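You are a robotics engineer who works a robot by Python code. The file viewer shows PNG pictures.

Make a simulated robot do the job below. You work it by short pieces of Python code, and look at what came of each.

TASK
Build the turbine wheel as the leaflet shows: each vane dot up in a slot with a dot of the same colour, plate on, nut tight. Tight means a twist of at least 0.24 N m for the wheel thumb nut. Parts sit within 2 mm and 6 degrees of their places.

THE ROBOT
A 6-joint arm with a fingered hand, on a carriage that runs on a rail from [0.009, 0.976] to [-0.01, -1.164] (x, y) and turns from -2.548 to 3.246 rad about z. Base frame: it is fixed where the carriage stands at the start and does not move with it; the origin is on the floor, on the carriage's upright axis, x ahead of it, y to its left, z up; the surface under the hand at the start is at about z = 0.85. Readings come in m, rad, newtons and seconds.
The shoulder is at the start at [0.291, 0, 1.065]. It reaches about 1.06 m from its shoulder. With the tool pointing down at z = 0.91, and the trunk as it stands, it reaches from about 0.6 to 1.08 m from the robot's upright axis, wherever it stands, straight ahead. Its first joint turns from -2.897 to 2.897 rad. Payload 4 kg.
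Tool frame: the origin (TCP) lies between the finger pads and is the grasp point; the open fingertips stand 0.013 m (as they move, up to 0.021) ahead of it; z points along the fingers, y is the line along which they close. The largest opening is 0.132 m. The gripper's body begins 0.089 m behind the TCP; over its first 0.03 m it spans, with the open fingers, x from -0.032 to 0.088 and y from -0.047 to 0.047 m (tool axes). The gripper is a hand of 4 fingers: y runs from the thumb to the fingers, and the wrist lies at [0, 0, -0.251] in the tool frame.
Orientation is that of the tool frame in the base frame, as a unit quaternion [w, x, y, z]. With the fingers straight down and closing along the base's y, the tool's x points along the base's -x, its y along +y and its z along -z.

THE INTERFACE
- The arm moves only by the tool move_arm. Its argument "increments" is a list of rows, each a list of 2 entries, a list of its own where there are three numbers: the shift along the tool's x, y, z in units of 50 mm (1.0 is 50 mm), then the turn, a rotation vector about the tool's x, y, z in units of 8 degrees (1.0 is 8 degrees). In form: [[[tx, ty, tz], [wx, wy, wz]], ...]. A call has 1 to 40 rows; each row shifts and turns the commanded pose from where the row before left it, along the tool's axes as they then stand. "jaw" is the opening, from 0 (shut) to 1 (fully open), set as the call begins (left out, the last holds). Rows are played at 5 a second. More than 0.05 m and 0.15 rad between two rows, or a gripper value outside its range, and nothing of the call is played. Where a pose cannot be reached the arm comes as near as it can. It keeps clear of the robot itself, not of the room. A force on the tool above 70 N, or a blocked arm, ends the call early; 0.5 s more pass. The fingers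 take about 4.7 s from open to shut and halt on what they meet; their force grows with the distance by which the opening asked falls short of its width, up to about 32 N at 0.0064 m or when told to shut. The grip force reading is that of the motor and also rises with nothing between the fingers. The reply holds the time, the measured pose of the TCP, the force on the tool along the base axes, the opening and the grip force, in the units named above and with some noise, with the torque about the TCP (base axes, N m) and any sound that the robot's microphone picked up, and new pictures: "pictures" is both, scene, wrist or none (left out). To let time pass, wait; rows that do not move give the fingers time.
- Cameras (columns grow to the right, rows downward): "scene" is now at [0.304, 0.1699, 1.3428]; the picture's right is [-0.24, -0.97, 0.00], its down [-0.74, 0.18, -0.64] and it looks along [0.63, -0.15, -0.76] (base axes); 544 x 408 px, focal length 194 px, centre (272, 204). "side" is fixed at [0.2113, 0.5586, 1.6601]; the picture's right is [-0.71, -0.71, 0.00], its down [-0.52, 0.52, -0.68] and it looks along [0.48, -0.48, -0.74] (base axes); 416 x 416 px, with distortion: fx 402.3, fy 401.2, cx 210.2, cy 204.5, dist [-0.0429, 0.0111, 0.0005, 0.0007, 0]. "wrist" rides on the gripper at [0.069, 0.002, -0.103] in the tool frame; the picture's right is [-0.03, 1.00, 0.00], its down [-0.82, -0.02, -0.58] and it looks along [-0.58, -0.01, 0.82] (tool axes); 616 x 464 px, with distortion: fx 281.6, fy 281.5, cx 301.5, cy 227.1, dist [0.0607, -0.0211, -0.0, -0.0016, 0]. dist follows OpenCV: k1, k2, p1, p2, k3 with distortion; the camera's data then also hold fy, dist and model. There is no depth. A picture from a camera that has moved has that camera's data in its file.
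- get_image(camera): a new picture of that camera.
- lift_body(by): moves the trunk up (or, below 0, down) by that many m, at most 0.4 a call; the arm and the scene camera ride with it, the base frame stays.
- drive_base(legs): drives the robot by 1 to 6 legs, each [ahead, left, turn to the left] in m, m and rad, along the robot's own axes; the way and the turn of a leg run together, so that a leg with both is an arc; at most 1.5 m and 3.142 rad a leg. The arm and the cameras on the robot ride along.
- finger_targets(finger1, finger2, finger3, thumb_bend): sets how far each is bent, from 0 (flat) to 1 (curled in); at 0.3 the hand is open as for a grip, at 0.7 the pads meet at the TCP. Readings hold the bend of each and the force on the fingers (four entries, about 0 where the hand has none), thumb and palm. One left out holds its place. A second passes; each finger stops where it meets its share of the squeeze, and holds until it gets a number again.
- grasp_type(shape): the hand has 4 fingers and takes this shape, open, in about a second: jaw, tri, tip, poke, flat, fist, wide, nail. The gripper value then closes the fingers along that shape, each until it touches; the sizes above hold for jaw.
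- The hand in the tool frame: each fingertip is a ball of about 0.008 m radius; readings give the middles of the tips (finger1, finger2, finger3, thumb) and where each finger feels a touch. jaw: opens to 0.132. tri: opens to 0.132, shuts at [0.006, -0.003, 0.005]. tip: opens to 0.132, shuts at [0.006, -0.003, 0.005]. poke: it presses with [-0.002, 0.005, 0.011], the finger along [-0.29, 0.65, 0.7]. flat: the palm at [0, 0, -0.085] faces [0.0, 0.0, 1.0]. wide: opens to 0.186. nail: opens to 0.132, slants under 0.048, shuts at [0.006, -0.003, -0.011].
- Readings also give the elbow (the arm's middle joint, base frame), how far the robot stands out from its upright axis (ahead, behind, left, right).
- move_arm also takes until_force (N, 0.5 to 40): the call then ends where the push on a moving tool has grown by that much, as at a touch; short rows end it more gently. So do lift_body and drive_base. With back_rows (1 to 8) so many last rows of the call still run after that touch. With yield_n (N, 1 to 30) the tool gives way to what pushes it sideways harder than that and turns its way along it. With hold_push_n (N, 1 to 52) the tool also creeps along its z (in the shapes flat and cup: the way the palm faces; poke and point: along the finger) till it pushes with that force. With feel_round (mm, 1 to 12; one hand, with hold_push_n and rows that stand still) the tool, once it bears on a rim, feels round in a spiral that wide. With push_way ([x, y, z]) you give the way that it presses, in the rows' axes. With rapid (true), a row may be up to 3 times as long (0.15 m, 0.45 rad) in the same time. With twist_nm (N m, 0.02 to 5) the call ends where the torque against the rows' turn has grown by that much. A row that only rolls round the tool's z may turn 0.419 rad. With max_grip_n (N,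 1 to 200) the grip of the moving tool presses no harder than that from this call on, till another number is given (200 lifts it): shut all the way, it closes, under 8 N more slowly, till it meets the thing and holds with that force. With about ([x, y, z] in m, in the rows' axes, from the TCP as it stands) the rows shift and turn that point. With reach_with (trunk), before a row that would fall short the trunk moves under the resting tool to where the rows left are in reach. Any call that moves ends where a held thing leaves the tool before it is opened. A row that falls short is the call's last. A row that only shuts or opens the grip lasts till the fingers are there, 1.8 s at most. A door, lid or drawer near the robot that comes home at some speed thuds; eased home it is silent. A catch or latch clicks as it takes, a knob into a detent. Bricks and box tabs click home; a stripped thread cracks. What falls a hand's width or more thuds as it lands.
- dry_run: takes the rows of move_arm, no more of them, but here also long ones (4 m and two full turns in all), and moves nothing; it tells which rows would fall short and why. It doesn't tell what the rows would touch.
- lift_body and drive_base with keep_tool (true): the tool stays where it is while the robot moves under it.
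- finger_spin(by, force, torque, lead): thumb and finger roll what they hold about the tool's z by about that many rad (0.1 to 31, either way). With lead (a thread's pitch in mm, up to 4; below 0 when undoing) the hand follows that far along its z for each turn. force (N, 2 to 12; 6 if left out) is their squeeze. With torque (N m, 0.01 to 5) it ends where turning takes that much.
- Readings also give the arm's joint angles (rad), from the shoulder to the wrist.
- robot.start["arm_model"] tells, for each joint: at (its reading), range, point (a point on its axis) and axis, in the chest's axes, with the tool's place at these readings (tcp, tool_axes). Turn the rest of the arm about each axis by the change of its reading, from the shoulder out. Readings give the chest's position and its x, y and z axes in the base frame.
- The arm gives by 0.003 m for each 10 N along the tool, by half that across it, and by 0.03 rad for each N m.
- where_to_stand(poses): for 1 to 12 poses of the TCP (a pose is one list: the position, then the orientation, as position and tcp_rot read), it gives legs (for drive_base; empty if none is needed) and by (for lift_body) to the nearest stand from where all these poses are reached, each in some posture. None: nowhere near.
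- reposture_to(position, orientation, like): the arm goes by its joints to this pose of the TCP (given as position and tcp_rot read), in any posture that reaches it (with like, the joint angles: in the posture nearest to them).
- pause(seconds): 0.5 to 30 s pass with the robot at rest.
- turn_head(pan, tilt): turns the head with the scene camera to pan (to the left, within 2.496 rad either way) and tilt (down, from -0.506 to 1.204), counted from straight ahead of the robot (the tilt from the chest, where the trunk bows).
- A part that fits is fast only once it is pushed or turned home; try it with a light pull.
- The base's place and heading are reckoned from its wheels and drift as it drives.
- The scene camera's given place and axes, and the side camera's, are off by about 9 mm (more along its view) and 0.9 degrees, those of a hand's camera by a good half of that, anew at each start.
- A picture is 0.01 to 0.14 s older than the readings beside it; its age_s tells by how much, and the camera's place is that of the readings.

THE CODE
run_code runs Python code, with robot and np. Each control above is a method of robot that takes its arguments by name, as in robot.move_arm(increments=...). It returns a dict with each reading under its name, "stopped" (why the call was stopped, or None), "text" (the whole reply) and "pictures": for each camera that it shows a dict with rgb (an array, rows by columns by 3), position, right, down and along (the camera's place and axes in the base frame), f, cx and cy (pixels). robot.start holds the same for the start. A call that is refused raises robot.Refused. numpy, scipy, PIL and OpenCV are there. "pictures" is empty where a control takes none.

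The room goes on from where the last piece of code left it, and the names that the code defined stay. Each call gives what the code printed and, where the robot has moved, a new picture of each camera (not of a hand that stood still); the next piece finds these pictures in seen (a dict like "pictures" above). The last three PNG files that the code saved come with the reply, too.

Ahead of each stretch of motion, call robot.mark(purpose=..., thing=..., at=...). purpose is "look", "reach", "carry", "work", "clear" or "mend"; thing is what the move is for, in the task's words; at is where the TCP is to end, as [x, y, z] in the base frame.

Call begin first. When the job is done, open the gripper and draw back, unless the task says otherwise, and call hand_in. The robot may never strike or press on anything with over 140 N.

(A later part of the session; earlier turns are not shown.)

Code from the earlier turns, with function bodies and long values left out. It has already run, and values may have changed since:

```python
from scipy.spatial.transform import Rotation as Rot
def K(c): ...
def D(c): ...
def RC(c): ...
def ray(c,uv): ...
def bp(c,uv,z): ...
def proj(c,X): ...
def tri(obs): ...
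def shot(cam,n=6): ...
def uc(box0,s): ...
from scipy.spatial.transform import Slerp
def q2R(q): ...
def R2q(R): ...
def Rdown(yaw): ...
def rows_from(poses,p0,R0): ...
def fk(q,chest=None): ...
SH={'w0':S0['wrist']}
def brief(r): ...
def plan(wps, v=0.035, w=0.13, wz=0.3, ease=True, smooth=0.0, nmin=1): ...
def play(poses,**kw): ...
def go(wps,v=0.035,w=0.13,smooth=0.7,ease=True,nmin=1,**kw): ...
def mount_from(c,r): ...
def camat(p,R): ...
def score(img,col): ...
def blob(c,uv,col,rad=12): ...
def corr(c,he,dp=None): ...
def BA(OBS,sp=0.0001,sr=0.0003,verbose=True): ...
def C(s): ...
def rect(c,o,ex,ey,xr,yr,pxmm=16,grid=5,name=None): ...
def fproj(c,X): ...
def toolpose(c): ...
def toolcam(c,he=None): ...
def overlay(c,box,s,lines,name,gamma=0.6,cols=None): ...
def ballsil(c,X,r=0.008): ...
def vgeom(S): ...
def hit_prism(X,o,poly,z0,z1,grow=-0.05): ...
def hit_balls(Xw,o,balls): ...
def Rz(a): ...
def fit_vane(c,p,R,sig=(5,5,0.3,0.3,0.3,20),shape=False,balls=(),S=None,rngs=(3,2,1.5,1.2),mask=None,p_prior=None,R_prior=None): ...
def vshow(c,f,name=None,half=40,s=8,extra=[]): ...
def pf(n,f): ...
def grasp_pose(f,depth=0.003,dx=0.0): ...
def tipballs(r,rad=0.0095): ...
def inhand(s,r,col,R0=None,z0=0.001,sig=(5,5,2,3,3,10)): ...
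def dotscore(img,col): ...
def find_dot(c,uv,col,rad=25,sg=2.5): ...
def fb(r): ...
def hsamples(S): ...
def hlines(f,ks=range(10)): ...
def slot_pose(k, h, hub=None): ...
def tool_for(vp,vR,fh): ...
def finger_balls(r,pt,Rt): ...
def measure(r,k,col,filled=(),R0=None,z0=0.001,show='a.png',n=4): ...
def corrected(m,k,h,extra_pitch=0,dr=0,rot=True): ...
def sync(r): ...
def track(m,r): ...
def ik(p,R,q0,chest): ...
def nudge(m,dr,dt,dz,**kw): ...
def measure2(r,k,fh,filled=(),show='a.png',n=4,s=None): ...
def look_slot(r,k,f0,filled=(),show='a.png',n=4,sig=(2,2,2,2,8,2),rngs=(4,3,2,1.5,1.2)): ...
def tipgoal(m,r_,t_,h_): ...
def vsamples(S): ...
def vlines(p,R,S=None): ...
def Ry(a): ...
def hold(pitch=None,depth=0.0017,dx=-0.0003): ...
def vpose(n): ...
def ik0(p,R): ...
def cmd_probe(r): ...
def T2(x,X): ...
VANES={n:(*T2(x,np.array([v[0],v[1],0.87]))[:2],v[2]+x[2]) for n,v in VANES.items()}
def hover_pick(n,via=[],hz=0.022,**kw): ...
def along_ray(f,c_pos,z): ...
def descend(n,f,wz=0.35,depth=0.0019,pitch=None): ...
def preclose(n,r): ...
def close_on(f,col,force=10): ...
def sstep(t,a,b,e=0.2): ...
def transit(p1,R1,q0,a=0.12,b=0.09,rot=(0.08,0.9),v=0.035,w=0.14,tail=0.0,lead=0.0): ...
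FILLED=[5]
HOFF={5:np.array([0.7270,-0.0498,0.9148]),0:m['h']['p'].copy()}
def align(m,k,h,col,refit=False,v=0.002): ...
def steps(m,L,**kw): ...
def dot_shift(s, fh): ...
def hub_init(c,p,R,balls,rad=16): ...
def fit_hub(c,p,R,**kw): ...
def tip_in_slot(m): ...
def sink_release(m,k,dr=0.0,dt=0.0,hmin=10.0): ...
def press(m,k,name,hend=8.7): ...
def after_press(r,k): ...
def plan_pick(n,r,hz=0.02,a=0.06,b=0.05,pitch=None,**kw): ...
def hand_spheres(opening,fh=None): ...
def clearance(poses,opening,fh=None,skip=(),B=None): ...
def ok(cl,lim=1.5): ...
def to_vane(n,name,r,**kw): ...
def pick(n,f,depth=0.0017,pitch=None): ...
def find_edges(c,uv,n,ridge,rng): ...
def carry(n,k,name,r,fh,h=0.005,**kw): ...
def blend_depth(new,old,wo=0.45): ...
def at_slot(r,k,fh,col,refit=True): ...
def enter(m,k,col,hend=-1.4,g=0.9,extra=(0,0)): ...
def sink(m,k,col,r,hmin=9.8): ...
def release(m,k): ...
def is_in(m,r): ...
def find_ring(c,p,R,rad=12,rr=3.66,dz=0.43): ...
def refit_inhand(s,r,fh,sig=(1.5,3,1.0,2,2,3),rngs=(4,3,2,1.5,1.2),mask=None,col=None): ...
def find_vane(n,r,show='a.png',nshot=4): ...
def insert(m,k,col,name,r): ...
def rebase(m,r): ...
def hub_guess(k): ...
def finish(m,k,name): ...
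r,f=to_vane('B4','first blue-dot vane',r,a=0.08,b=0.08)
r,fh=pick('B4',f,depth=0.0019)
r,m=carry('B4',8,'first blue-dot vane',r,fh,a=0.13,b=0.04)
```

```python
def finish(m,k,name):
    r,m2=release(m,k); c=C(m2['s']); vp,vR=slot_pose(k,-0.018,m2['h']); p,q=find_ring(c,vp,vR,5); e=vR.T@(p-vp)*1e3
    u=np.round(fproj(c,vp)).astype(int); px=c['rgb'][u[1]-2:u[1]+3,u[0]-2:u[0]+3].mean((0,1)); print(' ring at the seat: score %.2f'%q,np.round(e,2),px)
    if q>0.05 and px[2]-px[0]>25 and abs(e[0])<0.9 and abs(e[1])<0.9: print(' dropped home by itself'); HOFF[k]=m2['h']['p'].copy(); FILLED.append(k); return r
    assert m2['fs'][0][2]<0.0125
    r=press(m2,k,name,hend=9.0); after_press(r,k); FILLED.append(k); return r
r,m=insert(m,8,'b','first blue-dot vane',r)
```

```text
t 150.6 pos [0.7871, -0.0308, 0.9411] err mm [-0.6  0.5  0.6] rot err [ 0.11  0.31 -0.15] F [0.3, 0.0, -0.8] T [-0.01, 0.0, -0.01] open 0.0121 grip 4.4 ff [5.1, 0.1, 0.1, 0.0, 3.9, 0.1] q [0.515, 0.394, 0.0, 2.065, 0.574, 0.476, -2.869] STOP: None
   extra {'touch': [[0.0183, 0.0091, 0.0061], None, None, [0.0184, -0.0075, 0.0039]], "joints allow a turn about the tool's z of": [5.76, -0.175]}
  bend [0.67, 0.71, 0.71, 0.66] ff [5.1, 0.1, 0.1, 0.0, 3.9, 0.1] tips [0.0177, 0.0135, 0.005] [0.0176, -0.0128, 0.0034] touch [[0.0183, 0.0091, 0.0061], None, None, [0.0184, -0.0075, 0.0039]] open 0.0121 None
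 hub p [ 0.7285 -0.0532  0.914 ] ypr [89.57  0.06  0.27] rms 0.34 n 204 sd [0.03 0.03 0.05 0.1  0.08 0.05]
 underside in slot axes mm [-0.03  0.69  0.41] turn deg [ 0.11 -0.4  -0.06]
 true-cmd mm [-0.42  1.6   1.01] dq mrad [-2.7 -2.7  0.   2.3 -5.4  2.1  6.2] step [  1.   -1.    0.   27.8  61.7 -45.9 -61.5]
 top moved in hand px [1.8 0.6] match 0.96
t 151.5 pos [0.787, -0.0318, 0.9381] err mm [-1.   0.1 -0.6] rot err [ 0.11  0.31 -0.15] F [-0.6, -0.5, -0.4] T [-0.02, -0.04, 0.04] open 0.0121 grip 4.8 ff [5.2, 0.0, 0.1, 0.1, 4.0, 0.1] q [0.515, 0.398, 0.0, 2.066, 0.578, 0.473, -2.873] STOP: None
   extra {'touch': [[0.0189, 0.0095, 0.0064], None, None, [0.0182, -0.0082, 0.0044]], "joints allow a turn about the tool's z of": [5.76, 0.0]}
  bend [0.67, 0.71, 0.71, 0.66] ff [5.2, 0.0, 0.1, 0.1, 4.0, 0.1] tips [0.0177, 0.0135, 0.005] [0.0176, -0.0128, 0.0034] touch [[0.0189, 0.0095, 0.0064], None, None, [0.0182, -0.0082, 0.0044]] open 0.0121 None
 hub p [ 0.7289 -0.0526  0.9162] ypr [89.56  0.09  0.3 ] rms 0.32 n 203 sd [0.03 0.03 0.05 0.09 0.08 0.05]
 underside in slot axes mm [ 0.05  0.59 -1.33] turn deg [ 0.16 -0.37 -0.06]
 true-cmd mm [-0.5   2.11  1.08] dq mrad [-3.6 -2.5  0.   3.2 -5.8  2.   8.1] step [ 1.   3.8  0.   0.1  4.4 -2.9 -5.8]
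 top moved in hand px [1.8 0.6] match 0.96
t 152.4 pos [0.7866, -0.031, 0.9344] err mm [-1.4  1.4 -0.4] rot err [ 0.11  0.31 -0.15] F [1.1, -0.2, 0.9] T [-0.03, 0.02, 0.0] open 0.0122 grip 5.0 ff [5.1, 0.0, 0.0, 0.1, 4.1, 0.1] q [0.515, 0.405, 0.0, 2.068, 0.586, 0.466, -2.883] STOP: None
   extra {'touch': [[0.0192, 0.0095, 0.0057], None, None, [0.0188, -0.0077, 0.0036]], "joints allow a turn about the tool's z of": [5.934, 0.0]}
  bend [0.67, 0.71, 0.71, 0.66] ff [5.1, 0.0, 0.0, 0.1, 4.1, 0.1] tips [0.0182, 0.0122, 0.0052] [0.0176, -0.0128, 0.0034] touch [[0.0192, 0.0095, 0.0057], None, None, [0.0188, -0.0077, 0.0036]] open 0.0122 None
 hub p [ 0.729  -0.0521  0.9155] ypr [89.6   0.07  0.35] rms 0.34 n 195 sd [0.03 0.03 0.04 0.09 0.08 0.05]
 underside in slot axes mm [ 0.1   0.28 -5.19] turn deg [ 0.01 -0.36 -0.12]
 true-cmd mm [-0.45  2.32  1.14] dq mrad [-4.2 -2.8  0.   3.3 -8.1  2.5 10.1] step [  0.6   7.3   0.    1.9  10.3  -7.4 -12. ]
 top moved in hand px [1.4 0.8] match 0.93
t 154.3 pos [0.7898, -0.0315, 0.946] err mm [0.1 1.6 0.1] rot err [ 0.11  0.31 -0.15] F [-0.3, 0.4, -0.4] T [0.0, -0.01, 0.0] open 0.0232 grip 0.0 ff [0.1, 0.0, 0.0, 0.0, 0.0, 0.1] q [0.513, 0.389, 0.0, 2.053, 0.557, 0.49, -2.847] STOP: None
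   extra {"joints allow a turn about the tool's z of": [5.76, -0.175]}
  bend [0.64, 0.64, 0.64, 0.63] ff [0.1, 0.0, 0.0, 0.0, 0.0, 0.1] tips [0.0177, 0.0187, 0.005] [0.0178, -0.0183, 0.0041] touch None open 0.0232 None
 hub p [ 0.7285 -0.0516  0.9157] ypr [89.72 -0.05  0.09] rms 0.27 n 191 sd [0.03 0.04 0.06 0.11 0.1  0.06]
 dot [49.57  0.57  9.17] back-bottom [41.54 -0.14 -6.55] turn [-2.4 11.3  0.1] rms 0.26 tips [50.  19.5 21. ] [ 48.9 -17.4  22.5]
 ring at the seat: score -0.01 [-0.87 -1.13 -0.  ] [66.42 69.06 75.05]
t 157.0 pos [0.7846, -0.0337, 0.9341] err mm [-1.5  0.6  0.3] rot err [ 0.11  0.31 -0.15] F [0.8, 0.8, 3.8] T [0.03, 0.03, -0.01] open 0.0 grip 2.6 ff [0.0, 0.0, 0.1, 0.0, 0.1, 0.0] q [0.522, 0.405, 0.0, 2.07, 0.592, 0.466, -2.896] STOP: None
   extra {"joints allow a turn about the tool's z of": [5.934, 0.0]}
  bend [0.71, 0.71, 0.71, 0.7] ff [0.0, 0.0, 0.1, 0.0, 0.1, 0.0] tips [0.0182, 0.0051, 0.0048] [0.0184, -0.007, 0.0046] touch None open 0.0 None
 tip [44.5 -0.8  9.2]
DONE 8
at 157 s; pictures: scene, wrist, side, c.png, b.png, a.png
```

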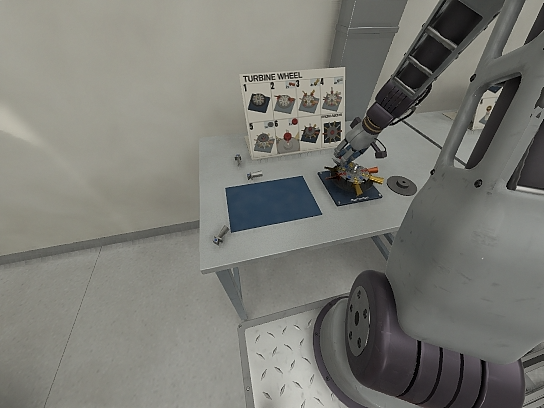

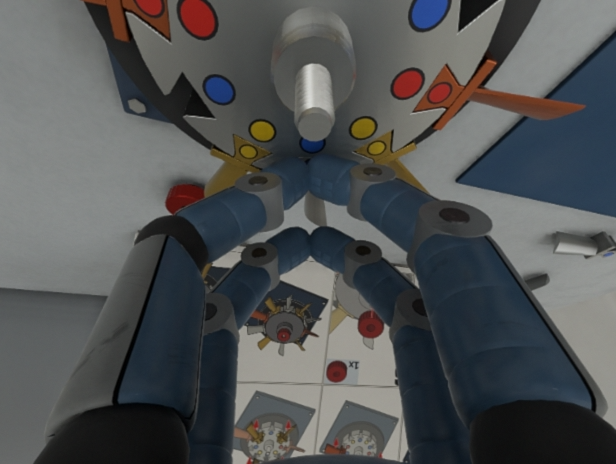

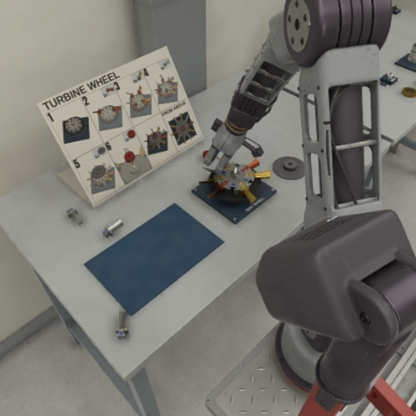

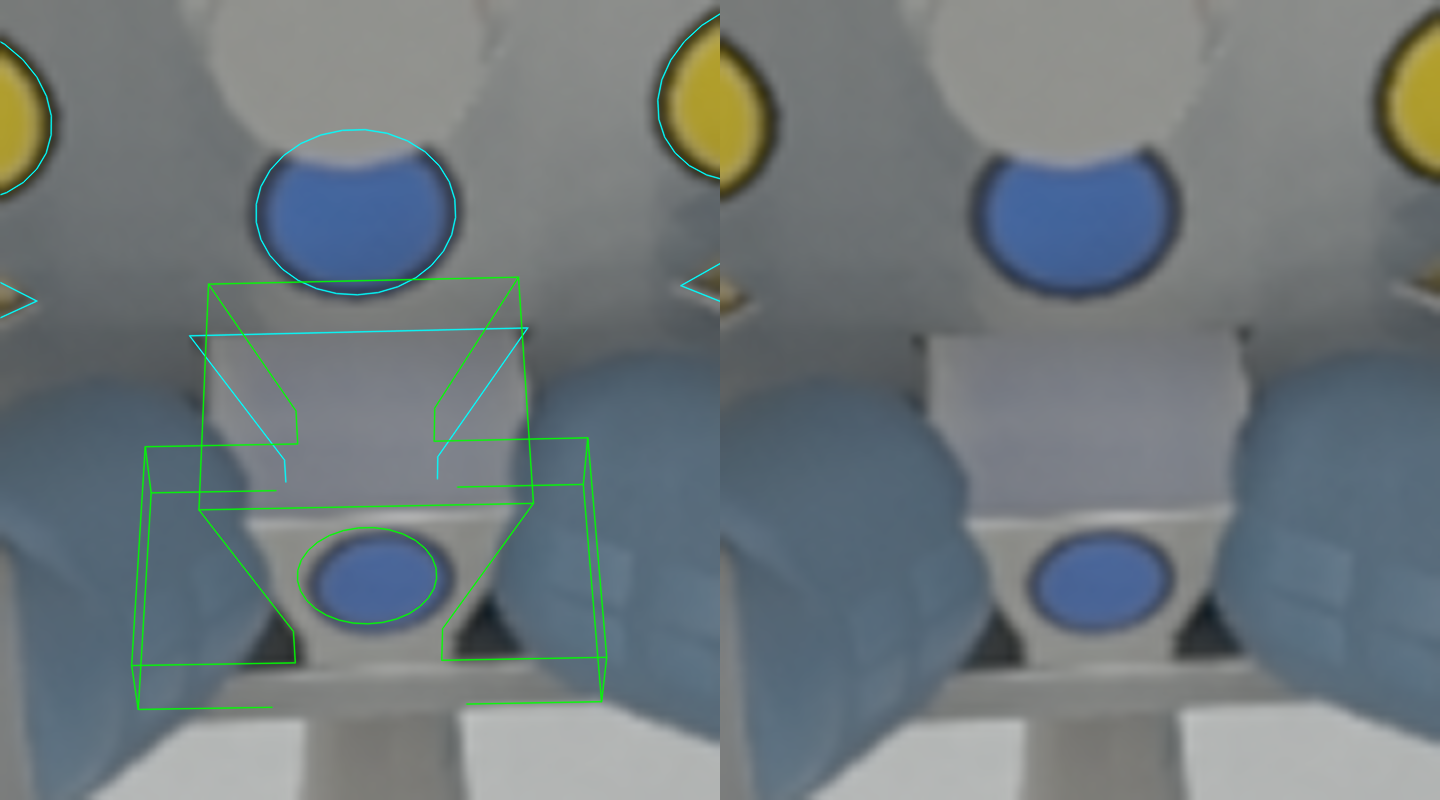

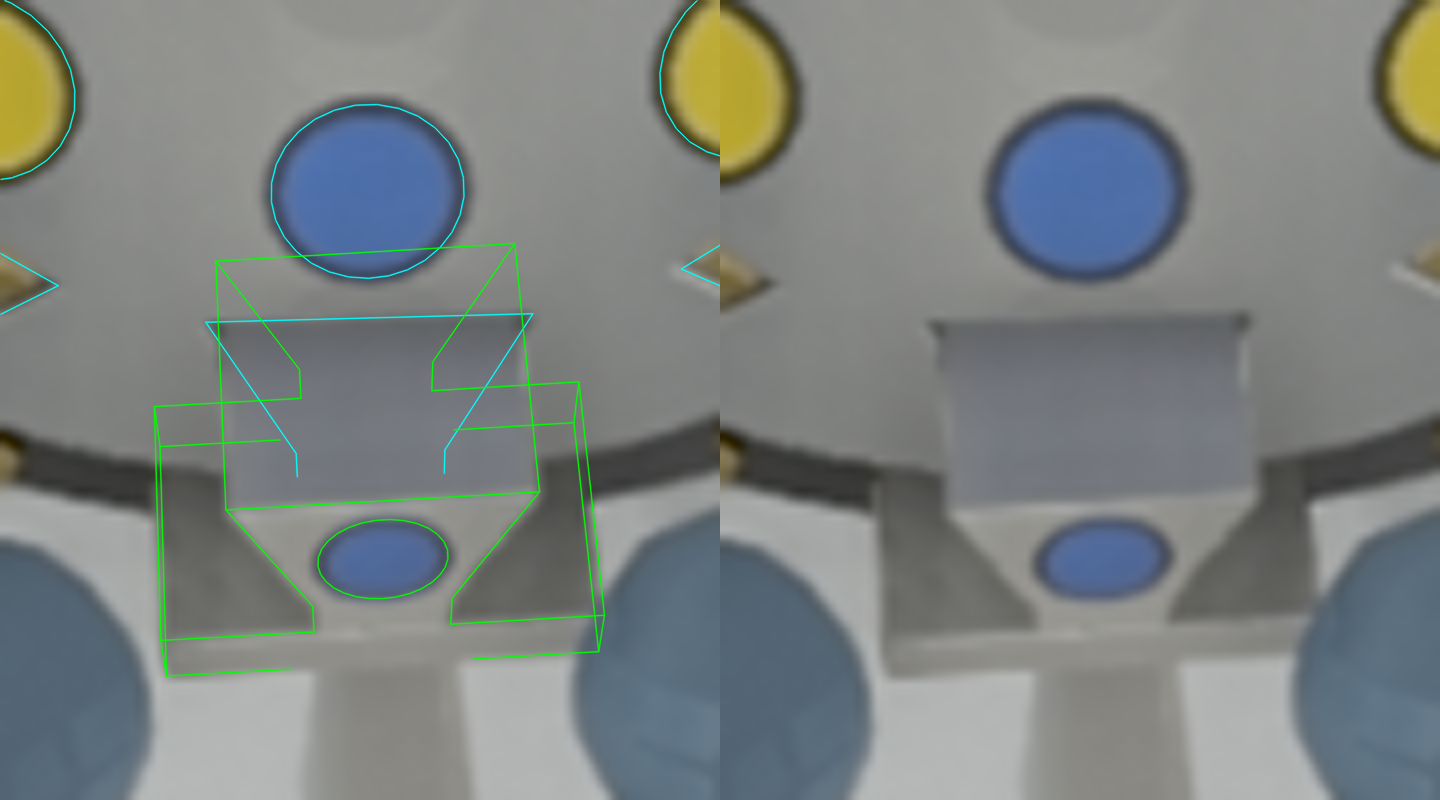

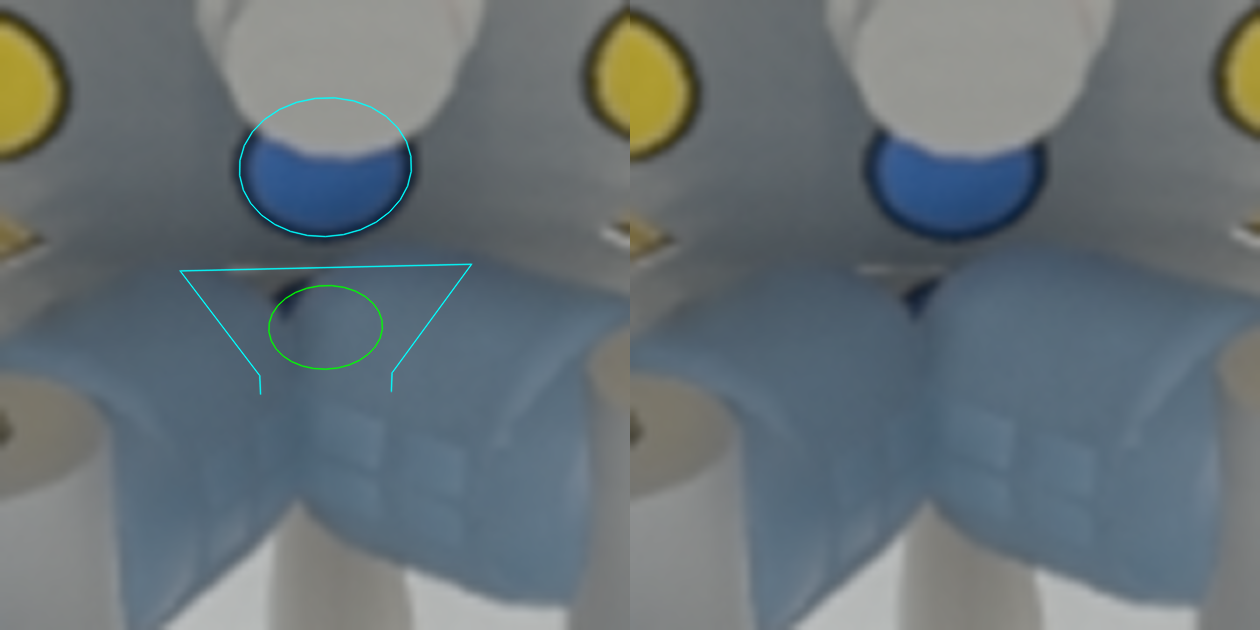

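```python
VANES['B1']=(VANES['B1'][0]+0.003,VANES['B1'][1]-0.003,VANES['B1'][2])
r,f=to_vane('B1','second blue-dot vane',r,a=0.10,b=0.09)
assert f['rms']<0.38 and f['n']>130
r,fh=pick('B1',f,depth=0.0017)
```

```text
plan rows 20 turn -59 j7 [-2.87  0.56] j6 min 0.36 max dq 0.34 top z 0.992
{'stud': (27.9, 1), 'hub': (22.8, 0), 'seated': (23.6, (0, 9)), 'leaflet': (178.4, 0), 'vanes': (11.9, (18, 'B1'))}
at the grasp {'stud': (425.4, 0), 'hub': (366.4, 0), 'seated': (338.0, (0, 0)), 'leaflet': (344.5, 0), 'vanes': (218.6, (0, 'B2'))}
 clear {'stud': (27.9, 1), 'hub': (22.8, 0), 'seated': (23.6, (0, 9)), 'leaflet': (178.4, 0), 'vanes': (11.9, (18, 'B1'))}
t 161.5 pos [0.6129, 0.4162, 0.8983] err mm [-0.2 -0.1  0.6] rot err [-0.18  0.2   0.12] F [0.6, -0.9, 0.3] T [0.03, 0.01, -0.01] open 0.0345 grip 0.0 ff [0.0, 0.0, 0.0, 0.1, 0.0, 0.0] q [-0.848, 0.344, 0.0, 2.311, -0.632, 0.585, 0.553] STOP: None
   extra {"joints allow a turn about the tool's z of": [2.443, -3.491]}
B1 p [0.6032 0.4249 0.8672] ypr [-41.38   0.46  -0.16] rms 0.29 n 222 sd [0.1  0.08 0.16 0.11 0.11 0.13]
   ring 0.06 moved [ 1.8 -0.9 -1.4] 0.6
t 162.5 pos [0.6143, 0.4173, 0.8762] err mm [-0.3  1.   0.4] rot err [-0.06  0.08  0.05] F [-0.2, -0.8, 0.0] T [0.01, -0.01, 0.0] open 0.0345 grip 0.0 ff [0.0, 0.1, 0.0, 0.0, 0.1, 0.0] q [-0.848, 0.396, 0.0, 2.321, -0.698, 0.532, 0.62] STOP: None
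   extra {"joints allow a turn about the tool's z of": [2.269, -3.491]}
B1 p [0.6038 0.4253 0.8674] ypr [-41.04   0.29   0.02] rms 0.29 n 205 sd [0.11 0.09 0.13 0.12 0.12 0.15]
   ring 0.10 moved [ 1.1 -0.  -1.2] 0.3
   ball in vane axes [-1.57 -0.89 -0.68]  by table height: z -1.88
t 162.9 pos [0.615, 0.4168, 0.8742] err mm [-0.8  0.6 -0.6] rot err [-0.06  0.08  0.05] F [-0.1, 0.3, 0.5] T [-0.01, 0.0, -0.02] open 0.0345 grip 0.0 ff [0.0, 0.0, 0.0, 0.1, 0.0, 0.1] q [-0.845, 0.401, 0.0, 2.321, -0.703, 0.527, 0.625] STOP: None
   extra {"joints allow a turn about the tool's z of": [2.269, -3.491]}
B1 p [0.6015 0.4247 0.8682] ypr [-41.64   0.15  -0.09] rms 0.28 n 217 sd [0.1  0.08 0.12 0.12 0.11 0.13]
   ring 0.11 moved [-1.1 -0.6 -0.4] -0.3
   ball in vane axes [ 0.08 -0.35 -3.58]  by table height: z -3.98
t 164.4 pos [0.615, 0.4168, 0.8744] err mm [-0.8  0.6 -0.4] rot err [-0.06  0.08  0.05] F [-0.4, 0.1, 0.7] T [0.01, -0.01, -0.01] open 0.0119 grip 4.8 ff [4.3, 0.0, 0.1, 0.0, 3.8, 0.0] q [-0.845, 0.401, 0.0, 2.321, -0.703, 0.527, 0.625] STOP: None
   extra {'mean force': [0.24, 0.12, 0.04], 'touch': [[0.02, 0.0093, 0.005], None, None, [0.0199, -0.0086, 0.0035]], "joints allow a turn about the tool's z of": [2.269, -3.491]}
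  bend [0.67, 0.71, 0.71, 0.66] ff [4.3, 0.0, 0.1, 0.0, 3.8, 0.0] tips [0.0185, 0.0139, 0.0049] [0.0188, -0.0135, 0.0049] touch [[0.02, 0.0093, 0.005], None, None, [0.0199, -0.0086, 0.0035]] open 0.0119 None
  in hand [17.19 -1.24  1.95] [ 179.8  -19.6 -179.2] ring 0.11 rms 0.22 n 87 shift (vane axes) [-0.22 -0.79 -0.25] turn [0.7 0.4 0.4]
at 164 s; pictures: scene, wrist, side, b.png, a.png
```

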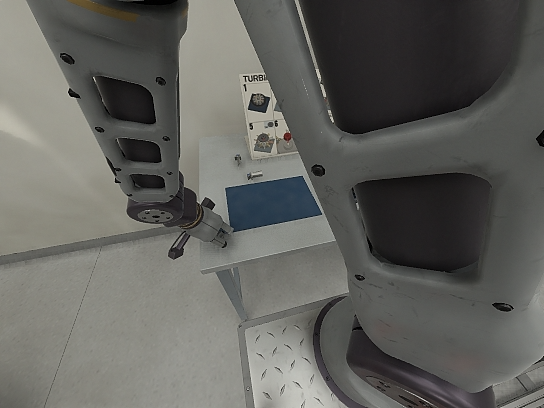

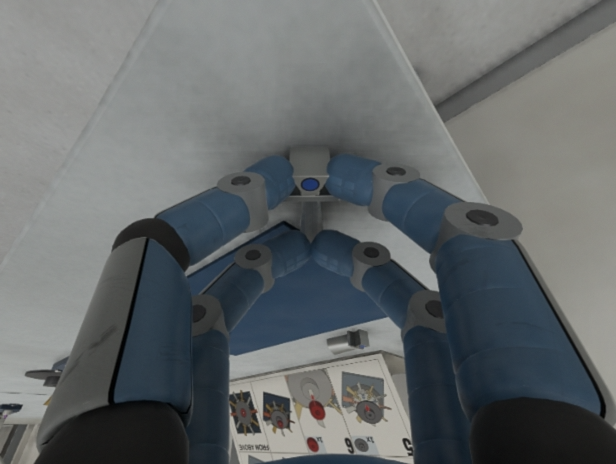

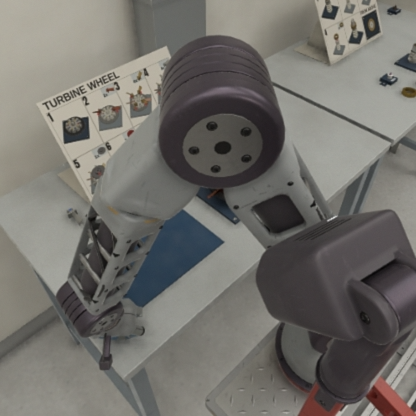

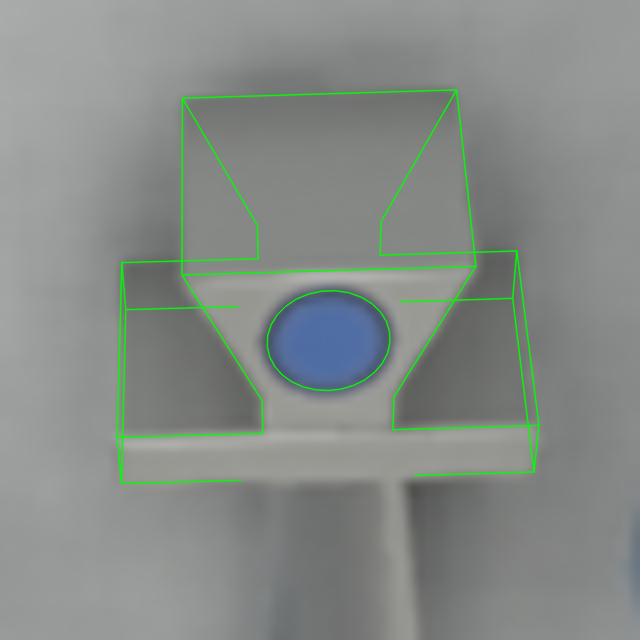

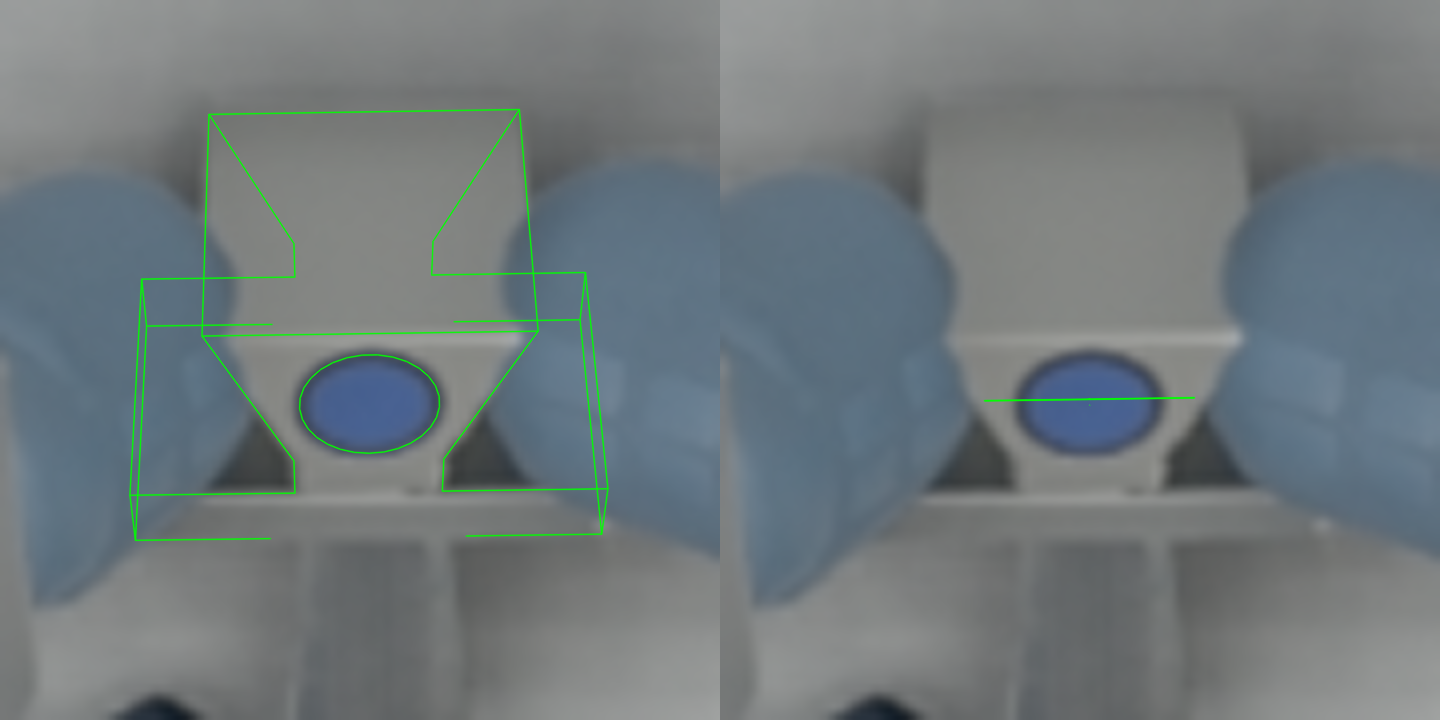

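```python
r,m=carry('B1',6,'second blue-dot vane',r,fh,a=0.16,b=0.085)
```

```text
plan rows 24 turn -13 j7 [-0.75  0.62] j6 min 0.44 max dq 0.09 top z 1.010
 clear {'stud': (11.7, 18), 'hub': (4.6, 23), 'seated': (7.6, (23, 5)), 'leaflet': (185.4, 23), 'vanes': (180.8, (9, 'B2'))}
t 169.7 pos [0.7648, -0.1016, 0.945] err mm [ 0.  -1.3  0.1] rot err [0.09 0.06 0.25] F [0.4, -0.9, 0.2] T [0.02, 0.0, 0.01] open 0.0118 grip 3.7 ff [5.3, 0.1, 0.0, 0.1, 4.3, 0.0] q [0.457, 0.394, 0.0, 2.039, -0.396, 0.442, -0.752] STOP: None
   extra {'touch': [[0.0191, 0.0084, 0.006], None, None, [0.0201, -0.0084, 0.0042]], "joints allow a turn about the tool's z of": [3.665, -2.269]}
  bend [0.67, 0.71, 0.71, 0.66] ff [5.3, 0.1, 0.0, 0.1, 4.3, 0.0] tips [0.0185, 0.0139, 0.0049] [0.0188, -0.0135, 0.0049] touch [[0.0191, 0.0084, 0.006], None, None, [0.0201, -0.0084, 0.0042]] open 0.0118 None
  in hand [17.7  -1.47  0.94] [-178.7  -21.7  179. ] ring 0.07 rms 0.27 n 131 shift (vane axes) [-0.82 -0.22  0.79] turn [-1.4  2.1 -1.3]
 hub p [ 0.7265 -0.0503  0.9162] ypr [89.68 -0.02 -0.09] rms 0.27 n 183 sd [0.04 0.04 0.08 0.1  0.12 0.07]
 underside in slot axes mm [ 0.82 -2.07  7.05] turn deg [-1.24  2.14 -0.99]
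 true-cmd mm [ 1.47 -2.57  1.12] dq mrad [  2.2  -1.8   0.    0.7  14.4   0.1 -23.3] step [  -64.5   -12.      0.    -26.4 -1004.5   -21.7  2164.4]
at 170 s; pictures: scene, wrist, side, a.png
```

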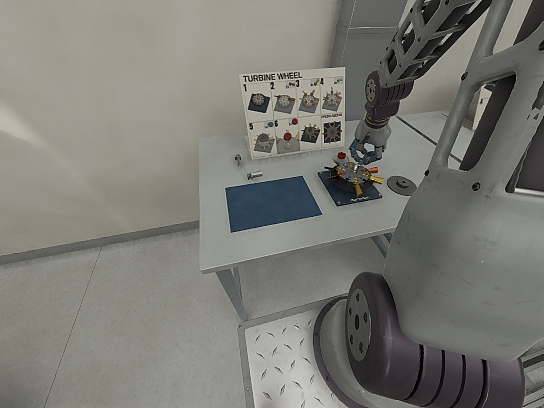

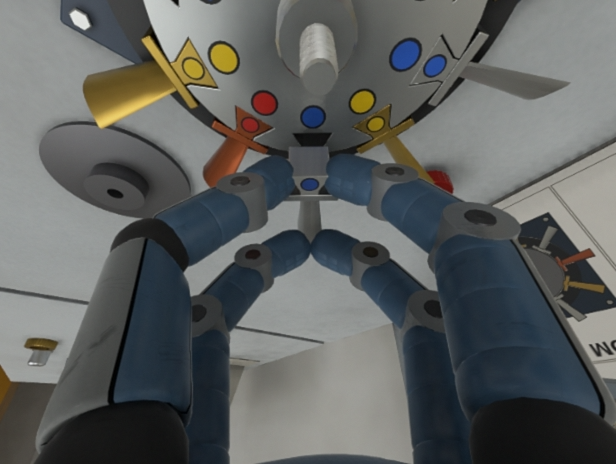

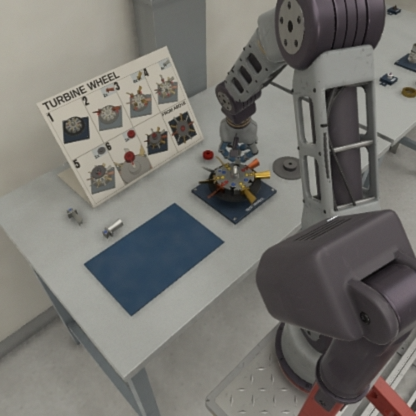

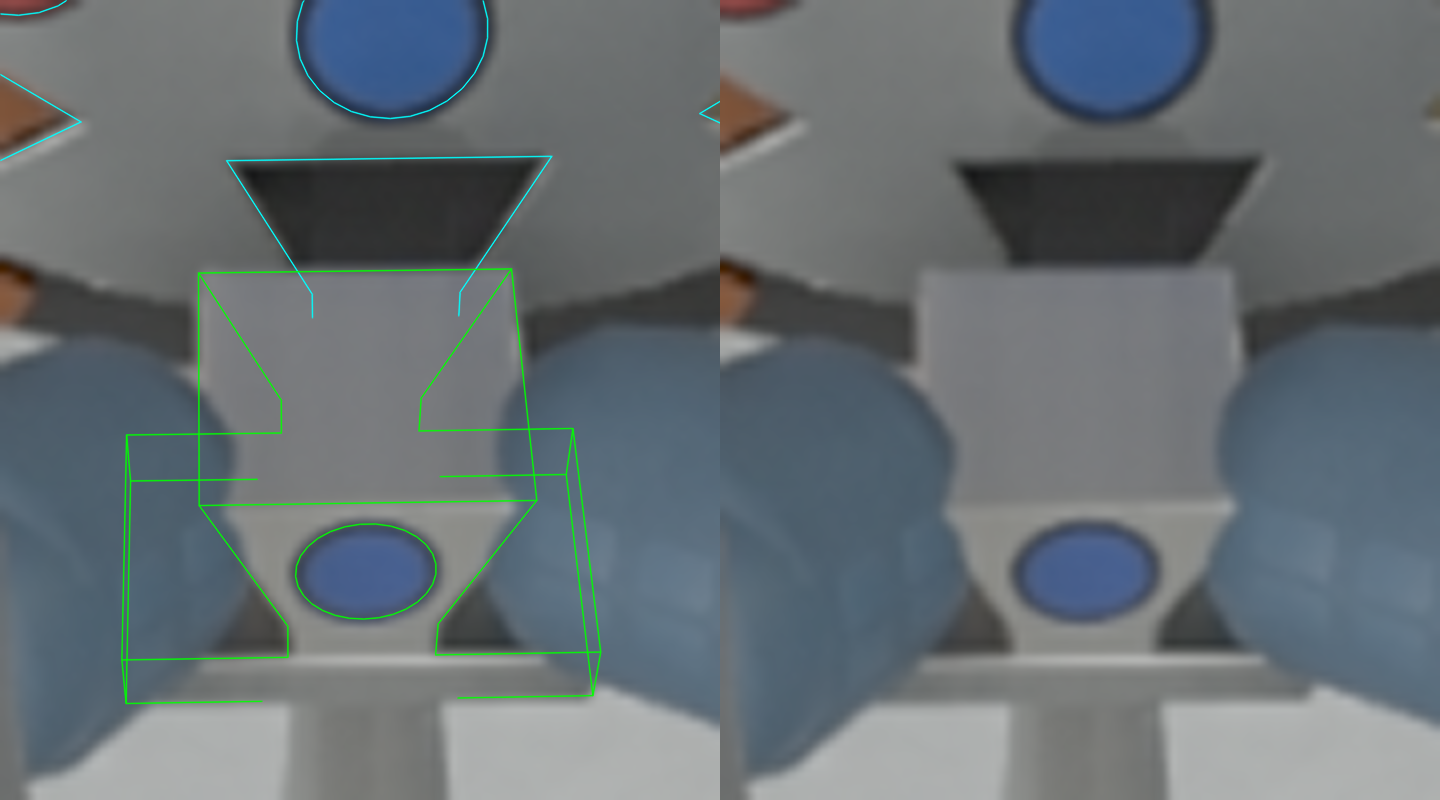

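```python
SH['p6']=m['s']
r,m=insert(m,6,'b','second blue-dot vane',r)
```

```text
t 170.6 pos [0.7662, -0.0988, 0.9398] err mm [ 1.  -1.   0.1] rot err [0.15 0.28 0.2 ] F [-0.1, 0.6, -0.6] T [-0.01, 0.03, -0.02] open 0.0118 grip 4.3 ff [5.3, 0.0, 0.1, 0.0, 4.2, 0.0] q [0.454, 0.389, 0.0, 2.079, -0.459, 0.37, -0.693] STOP: None
   extra {'touch': [[0.0197, 0.01, 0.0061], None, None, [0.0201, -0.01, 0.0046]], "joints allow a turn about the tool's z of": [3.665, -2.269]}
  bend [0.67, 0.71, 0.71, 0.66] ff [5.3, 0.0, 0.1, 0.0, 4.2, 0.0] tips [0.0185, 0.0139, 0.0049] [0.0188, -0.0135, 0.0049] touch [[0.0197, 0.01, 0.0061], None, None, [0.0201, -0.01, 0.0046]] open 0.0118 None
 hub p [ 0.7265 -0.0507  0.915 ] ypr [89.75 -0.28 -0.06] rms 0.37 n 174 sd [0.03 0.03 0.06 0.08 0.1  0.06]
 underside in slot axes mm [-0.73  0.41  1.14] turn deg [-0.32  0.04 -0.28]
 true-cmd mm [ 1.4  -1.73  1.04] dq mrad [  0.9  -1.2   0.   -0.7  19.    4.2 -25.7] step [ -1.7  -5.6   0.   41.4 -67.6 -76.1  61.4]
 top moved in hand px [0. 0.] match 1.00
t 171.4 pos [0.7636, -0.098, 0.9383] err mm [-1.7  0.6  1.2] rot err [0.15 0.28 0.2 ] F [0.9, -0.4, 1.2] T [0.02, -0.01, -0.04] open 0.0119 grip 4.8 ff [4.6, 0.0, 0.1, 0.1, 4.2, 0.0] q [0.454, 0.393, 0.0, 2.08, -0.466, 0.365, -0.686] STOP: None
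   extra {'touch': [[0.0194, 0.0079, 0.0055], None, None, [0.0198, -0.0082, 0.004]], "joints allow a turn about the tool's z of": [3.665, -2.269]}
  bend [0.67, 0.71, 0.71, 0.66] ff [4.6, 0.0, 0.1, 0.1, 4.2, 0.0] tips [0.0185, 0.0139, 0.0049] [0.0197, -0.013, 0.004] touch [[0.0194, 0.0079, 0.0055], None, None, [0.0198, -0.0082, 0.004]] open 0.0119 None
 hub p [ 0.727  -0.0511  0.9156] ypr [89.84 -0.23 -0.02] rms 0.40 n 179 sd [0.03 0.03 0.05 0.08 0.1  0.05]
 underside in slot axes mm [-1.2  -0.24 -0.77] turn deg [-0.37 -0.01 -0.26]
 true-cmd mm [ 0.52 -0.98  1.67] dq mrad [ -0.2  -2.3   0.   -0.4  18.2   4.6 -24.4] step [ 1.2  5.1  0.   0.7 -6.3 -5.5  5.7]
 top moved in hand px [0.2 0.4] match 0.98
t 172.3 pos [0.7644, -0.0989, 0.9357] err mm [-1.6  0.3  1.5] rot err [0.2  0.38 0.19] F [1.5, -0.9, -0.6] T [-0.04, -0.03, -0.01] open 0.0117 grip 5.8 ff [5.0, 0.0, 0.0, 0.1, 5.1, 0.0] q [0.456, 0.398, 0.0, 2.082, -0.471, 0.36, -0.679] STOP: None
   extra {'touch': [[0.0204, 0.0077, 0.0044], None, None, [0.0201, -0.008, 0.0047]], "joints allow a turn about the tool's z of": [3.665, -2.269]}
  bend [0.67, 0.71, 0.71, 0.66] ff [5.0, 0.0, 0.0, 0.1, 5.1, 0.0] tips [0.0185, 0.0139, 0.0049] [0.0179, -0.013, 0.0051] touch [[0.0204, 0.0077, 0.0044], None, None, [0.0201, -0.008, 0.0047]] open 0.0117 None
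 hub p [ 0.726  -0.051   0.9148] ypr [89.82 -0.24 -0.17] rms 0.39 n 168 sd [0.03 0.03 0.05 0.08 0.1  0.05]
 underside in slot axes mm [-0.83 -0.42 -3.61] turn deg [-0.48  0.22 -0.34]
 true-cmd mm [-0.1  -0.76  1.78] dq mrad [  0.9  -4.    0.    2.3  20.3   5.2 -24.2] step [ 0.9  6.8  0.  -0.7 -7.  -5.6  6.8]
 top moved in hand px [0. 0.] match 0.95
t 174.0 pos [0.7655, -0.1008, 0.9461] err mm [-1.2  0.1  0.7] rot err [0.15 0.28 0.2 ] F [-0.6, -0.5, 0.9] T [0.04, 0.01, 0.04] open 0.0211 grip 0.1 ff [0.0, 0.1, 0.1, 0.0, 0.0, 0.0] q [0.456, 0.38, 0.0, 2.068, -0.436, 0.387, -0.717] STOP: None
   extra {"joints allow a turn about the tool's z of": [3.665, -2.269]}
  bend [0.64, 0.64, 0.64, 0.64] ff [0.0, 0.1, 0.1, 0.0, 0.0, 0.0] tips [0.0182, 0.0177, 0.0049] [0.0182, -0.0183, 0.0053] touch None open 0.0211 None
 hub p [ 0.7264 -0.0503  0.9139] ypr [89.7  -0.02 -0.09] rms 0.25 n 158 sd [0.04 0.04 0.07 0.11 0.12 0.07]
 dot [49.54 -0.13  9.52] back-bottom [41.23  0.13 -6.07] turn [ 0.7 12.3 -0.3] rms 0.35 tips [48.1 19.5 21.2] [ 48.8 -16.4  20.6]
 ring at the seat: score -0.00 [-1.14 -1.16  0.  ] [55.68 57.75 62.29]
t 176.3 pos [0.7645, -0.0992, 0.9349] err mm [ 0.4 -0.1  1.4] rot err [ 0.16 -0.    0.08] F [5.9, -1.6, 3.3] T [0.01, -0.09, -0.08] open 0.0001 grip 10.0 ff [0.0, 0.0, 0.0, 0.1, 0.0, 0.0] q [0.456, 0.396, 0.0, 2.082, -0.473, 0.356, -0.677] STOP: None
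   extra {"joints allow a turn about the tool's z of": [3.665, -2.269]}
  bend [0.7, 0.71, 0.71, 0.72] ff [0.0, 0.0, 0.0, 0.1, 0.0, 0.0] tips [0.0181, 0.0084, 0.0057] [0.0175, -0.0026, 0.0031] touch None open 0.0001 None
 tip [47.7  0.6  9.8]
DONE 6
at 176 s; pictures: scene, wrist, side, c.png, b.png, a.png
```

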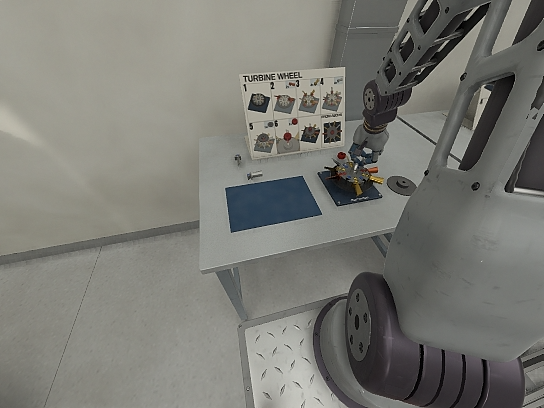

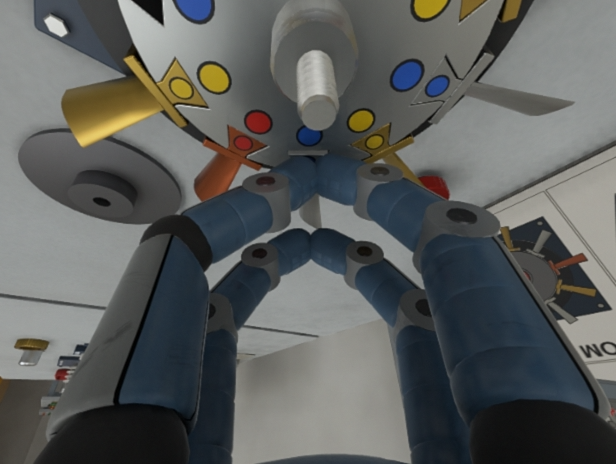

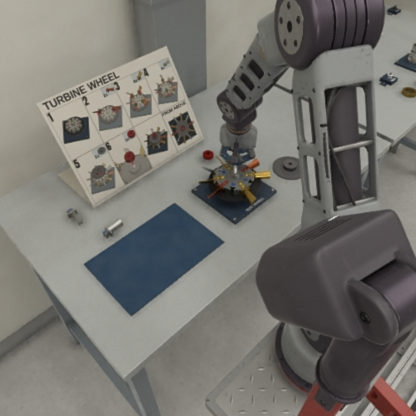

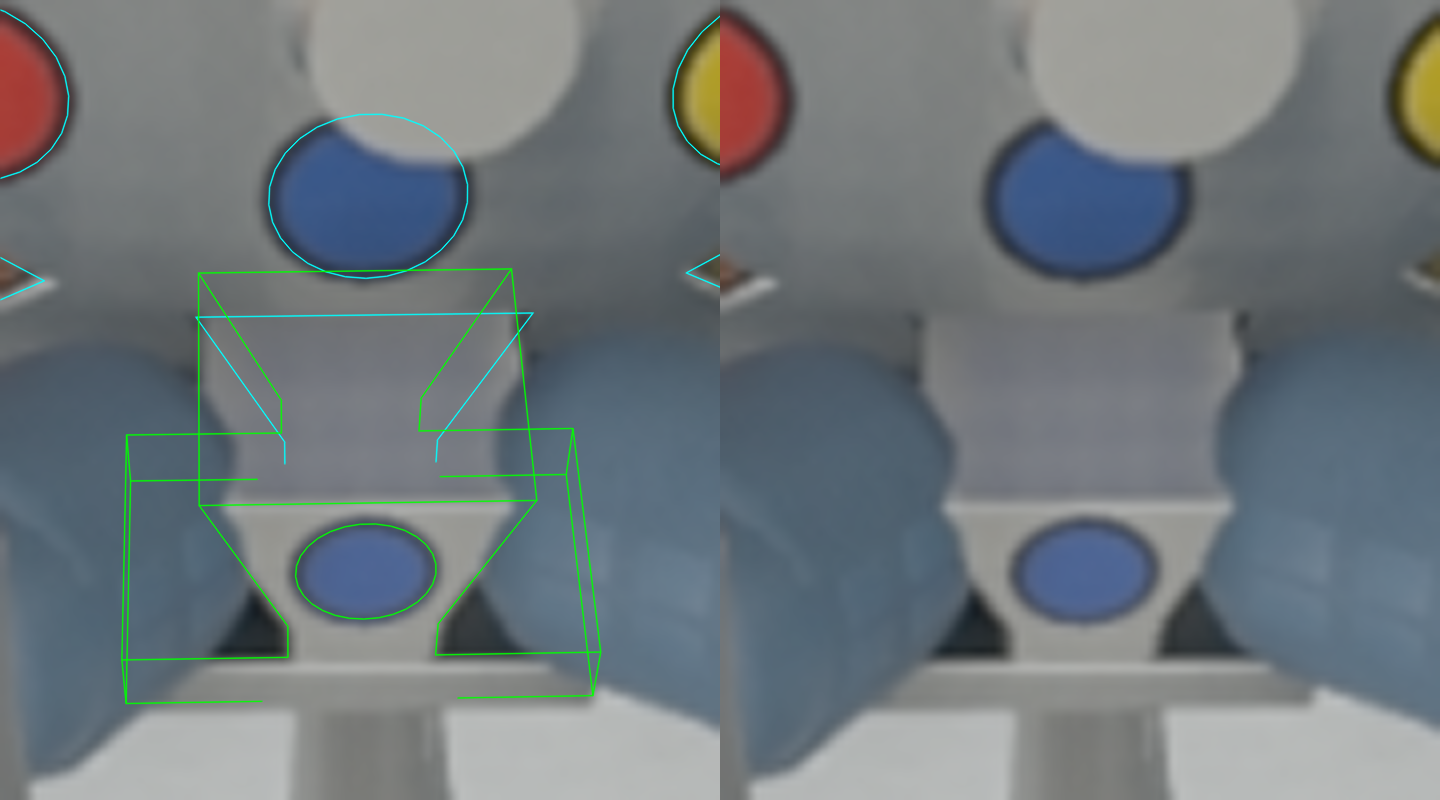

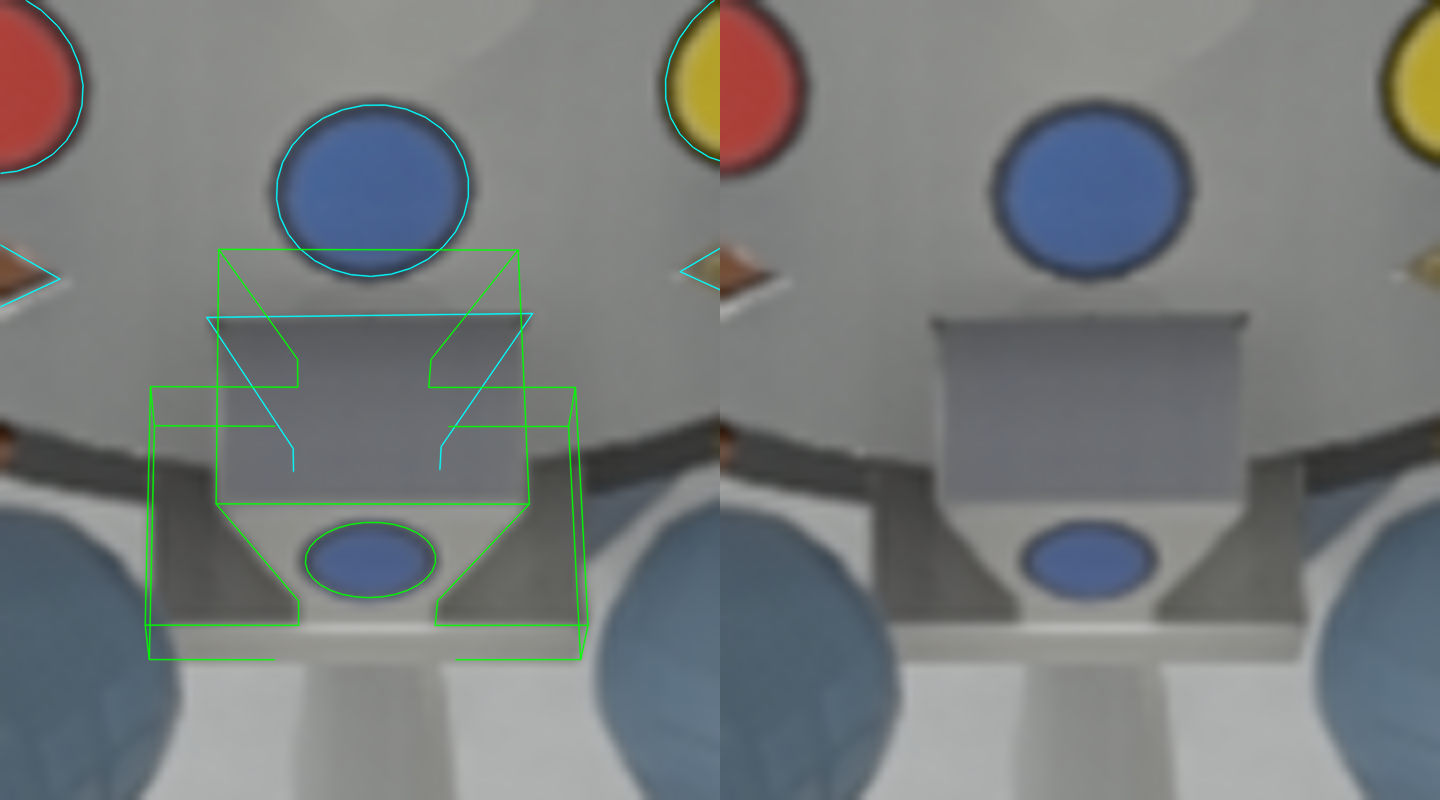

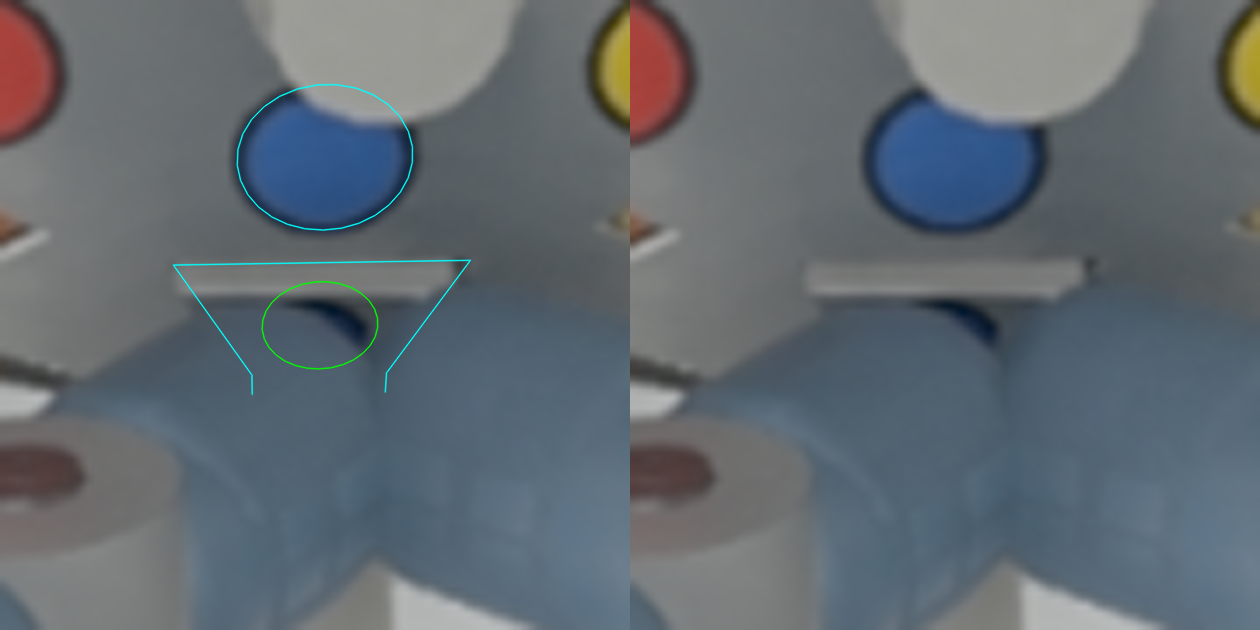

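```python
import inspect
after_press(r,6)
```

```text
 tip [47.7  0.6  9.9]
at 176 s; pictures: a.png
```

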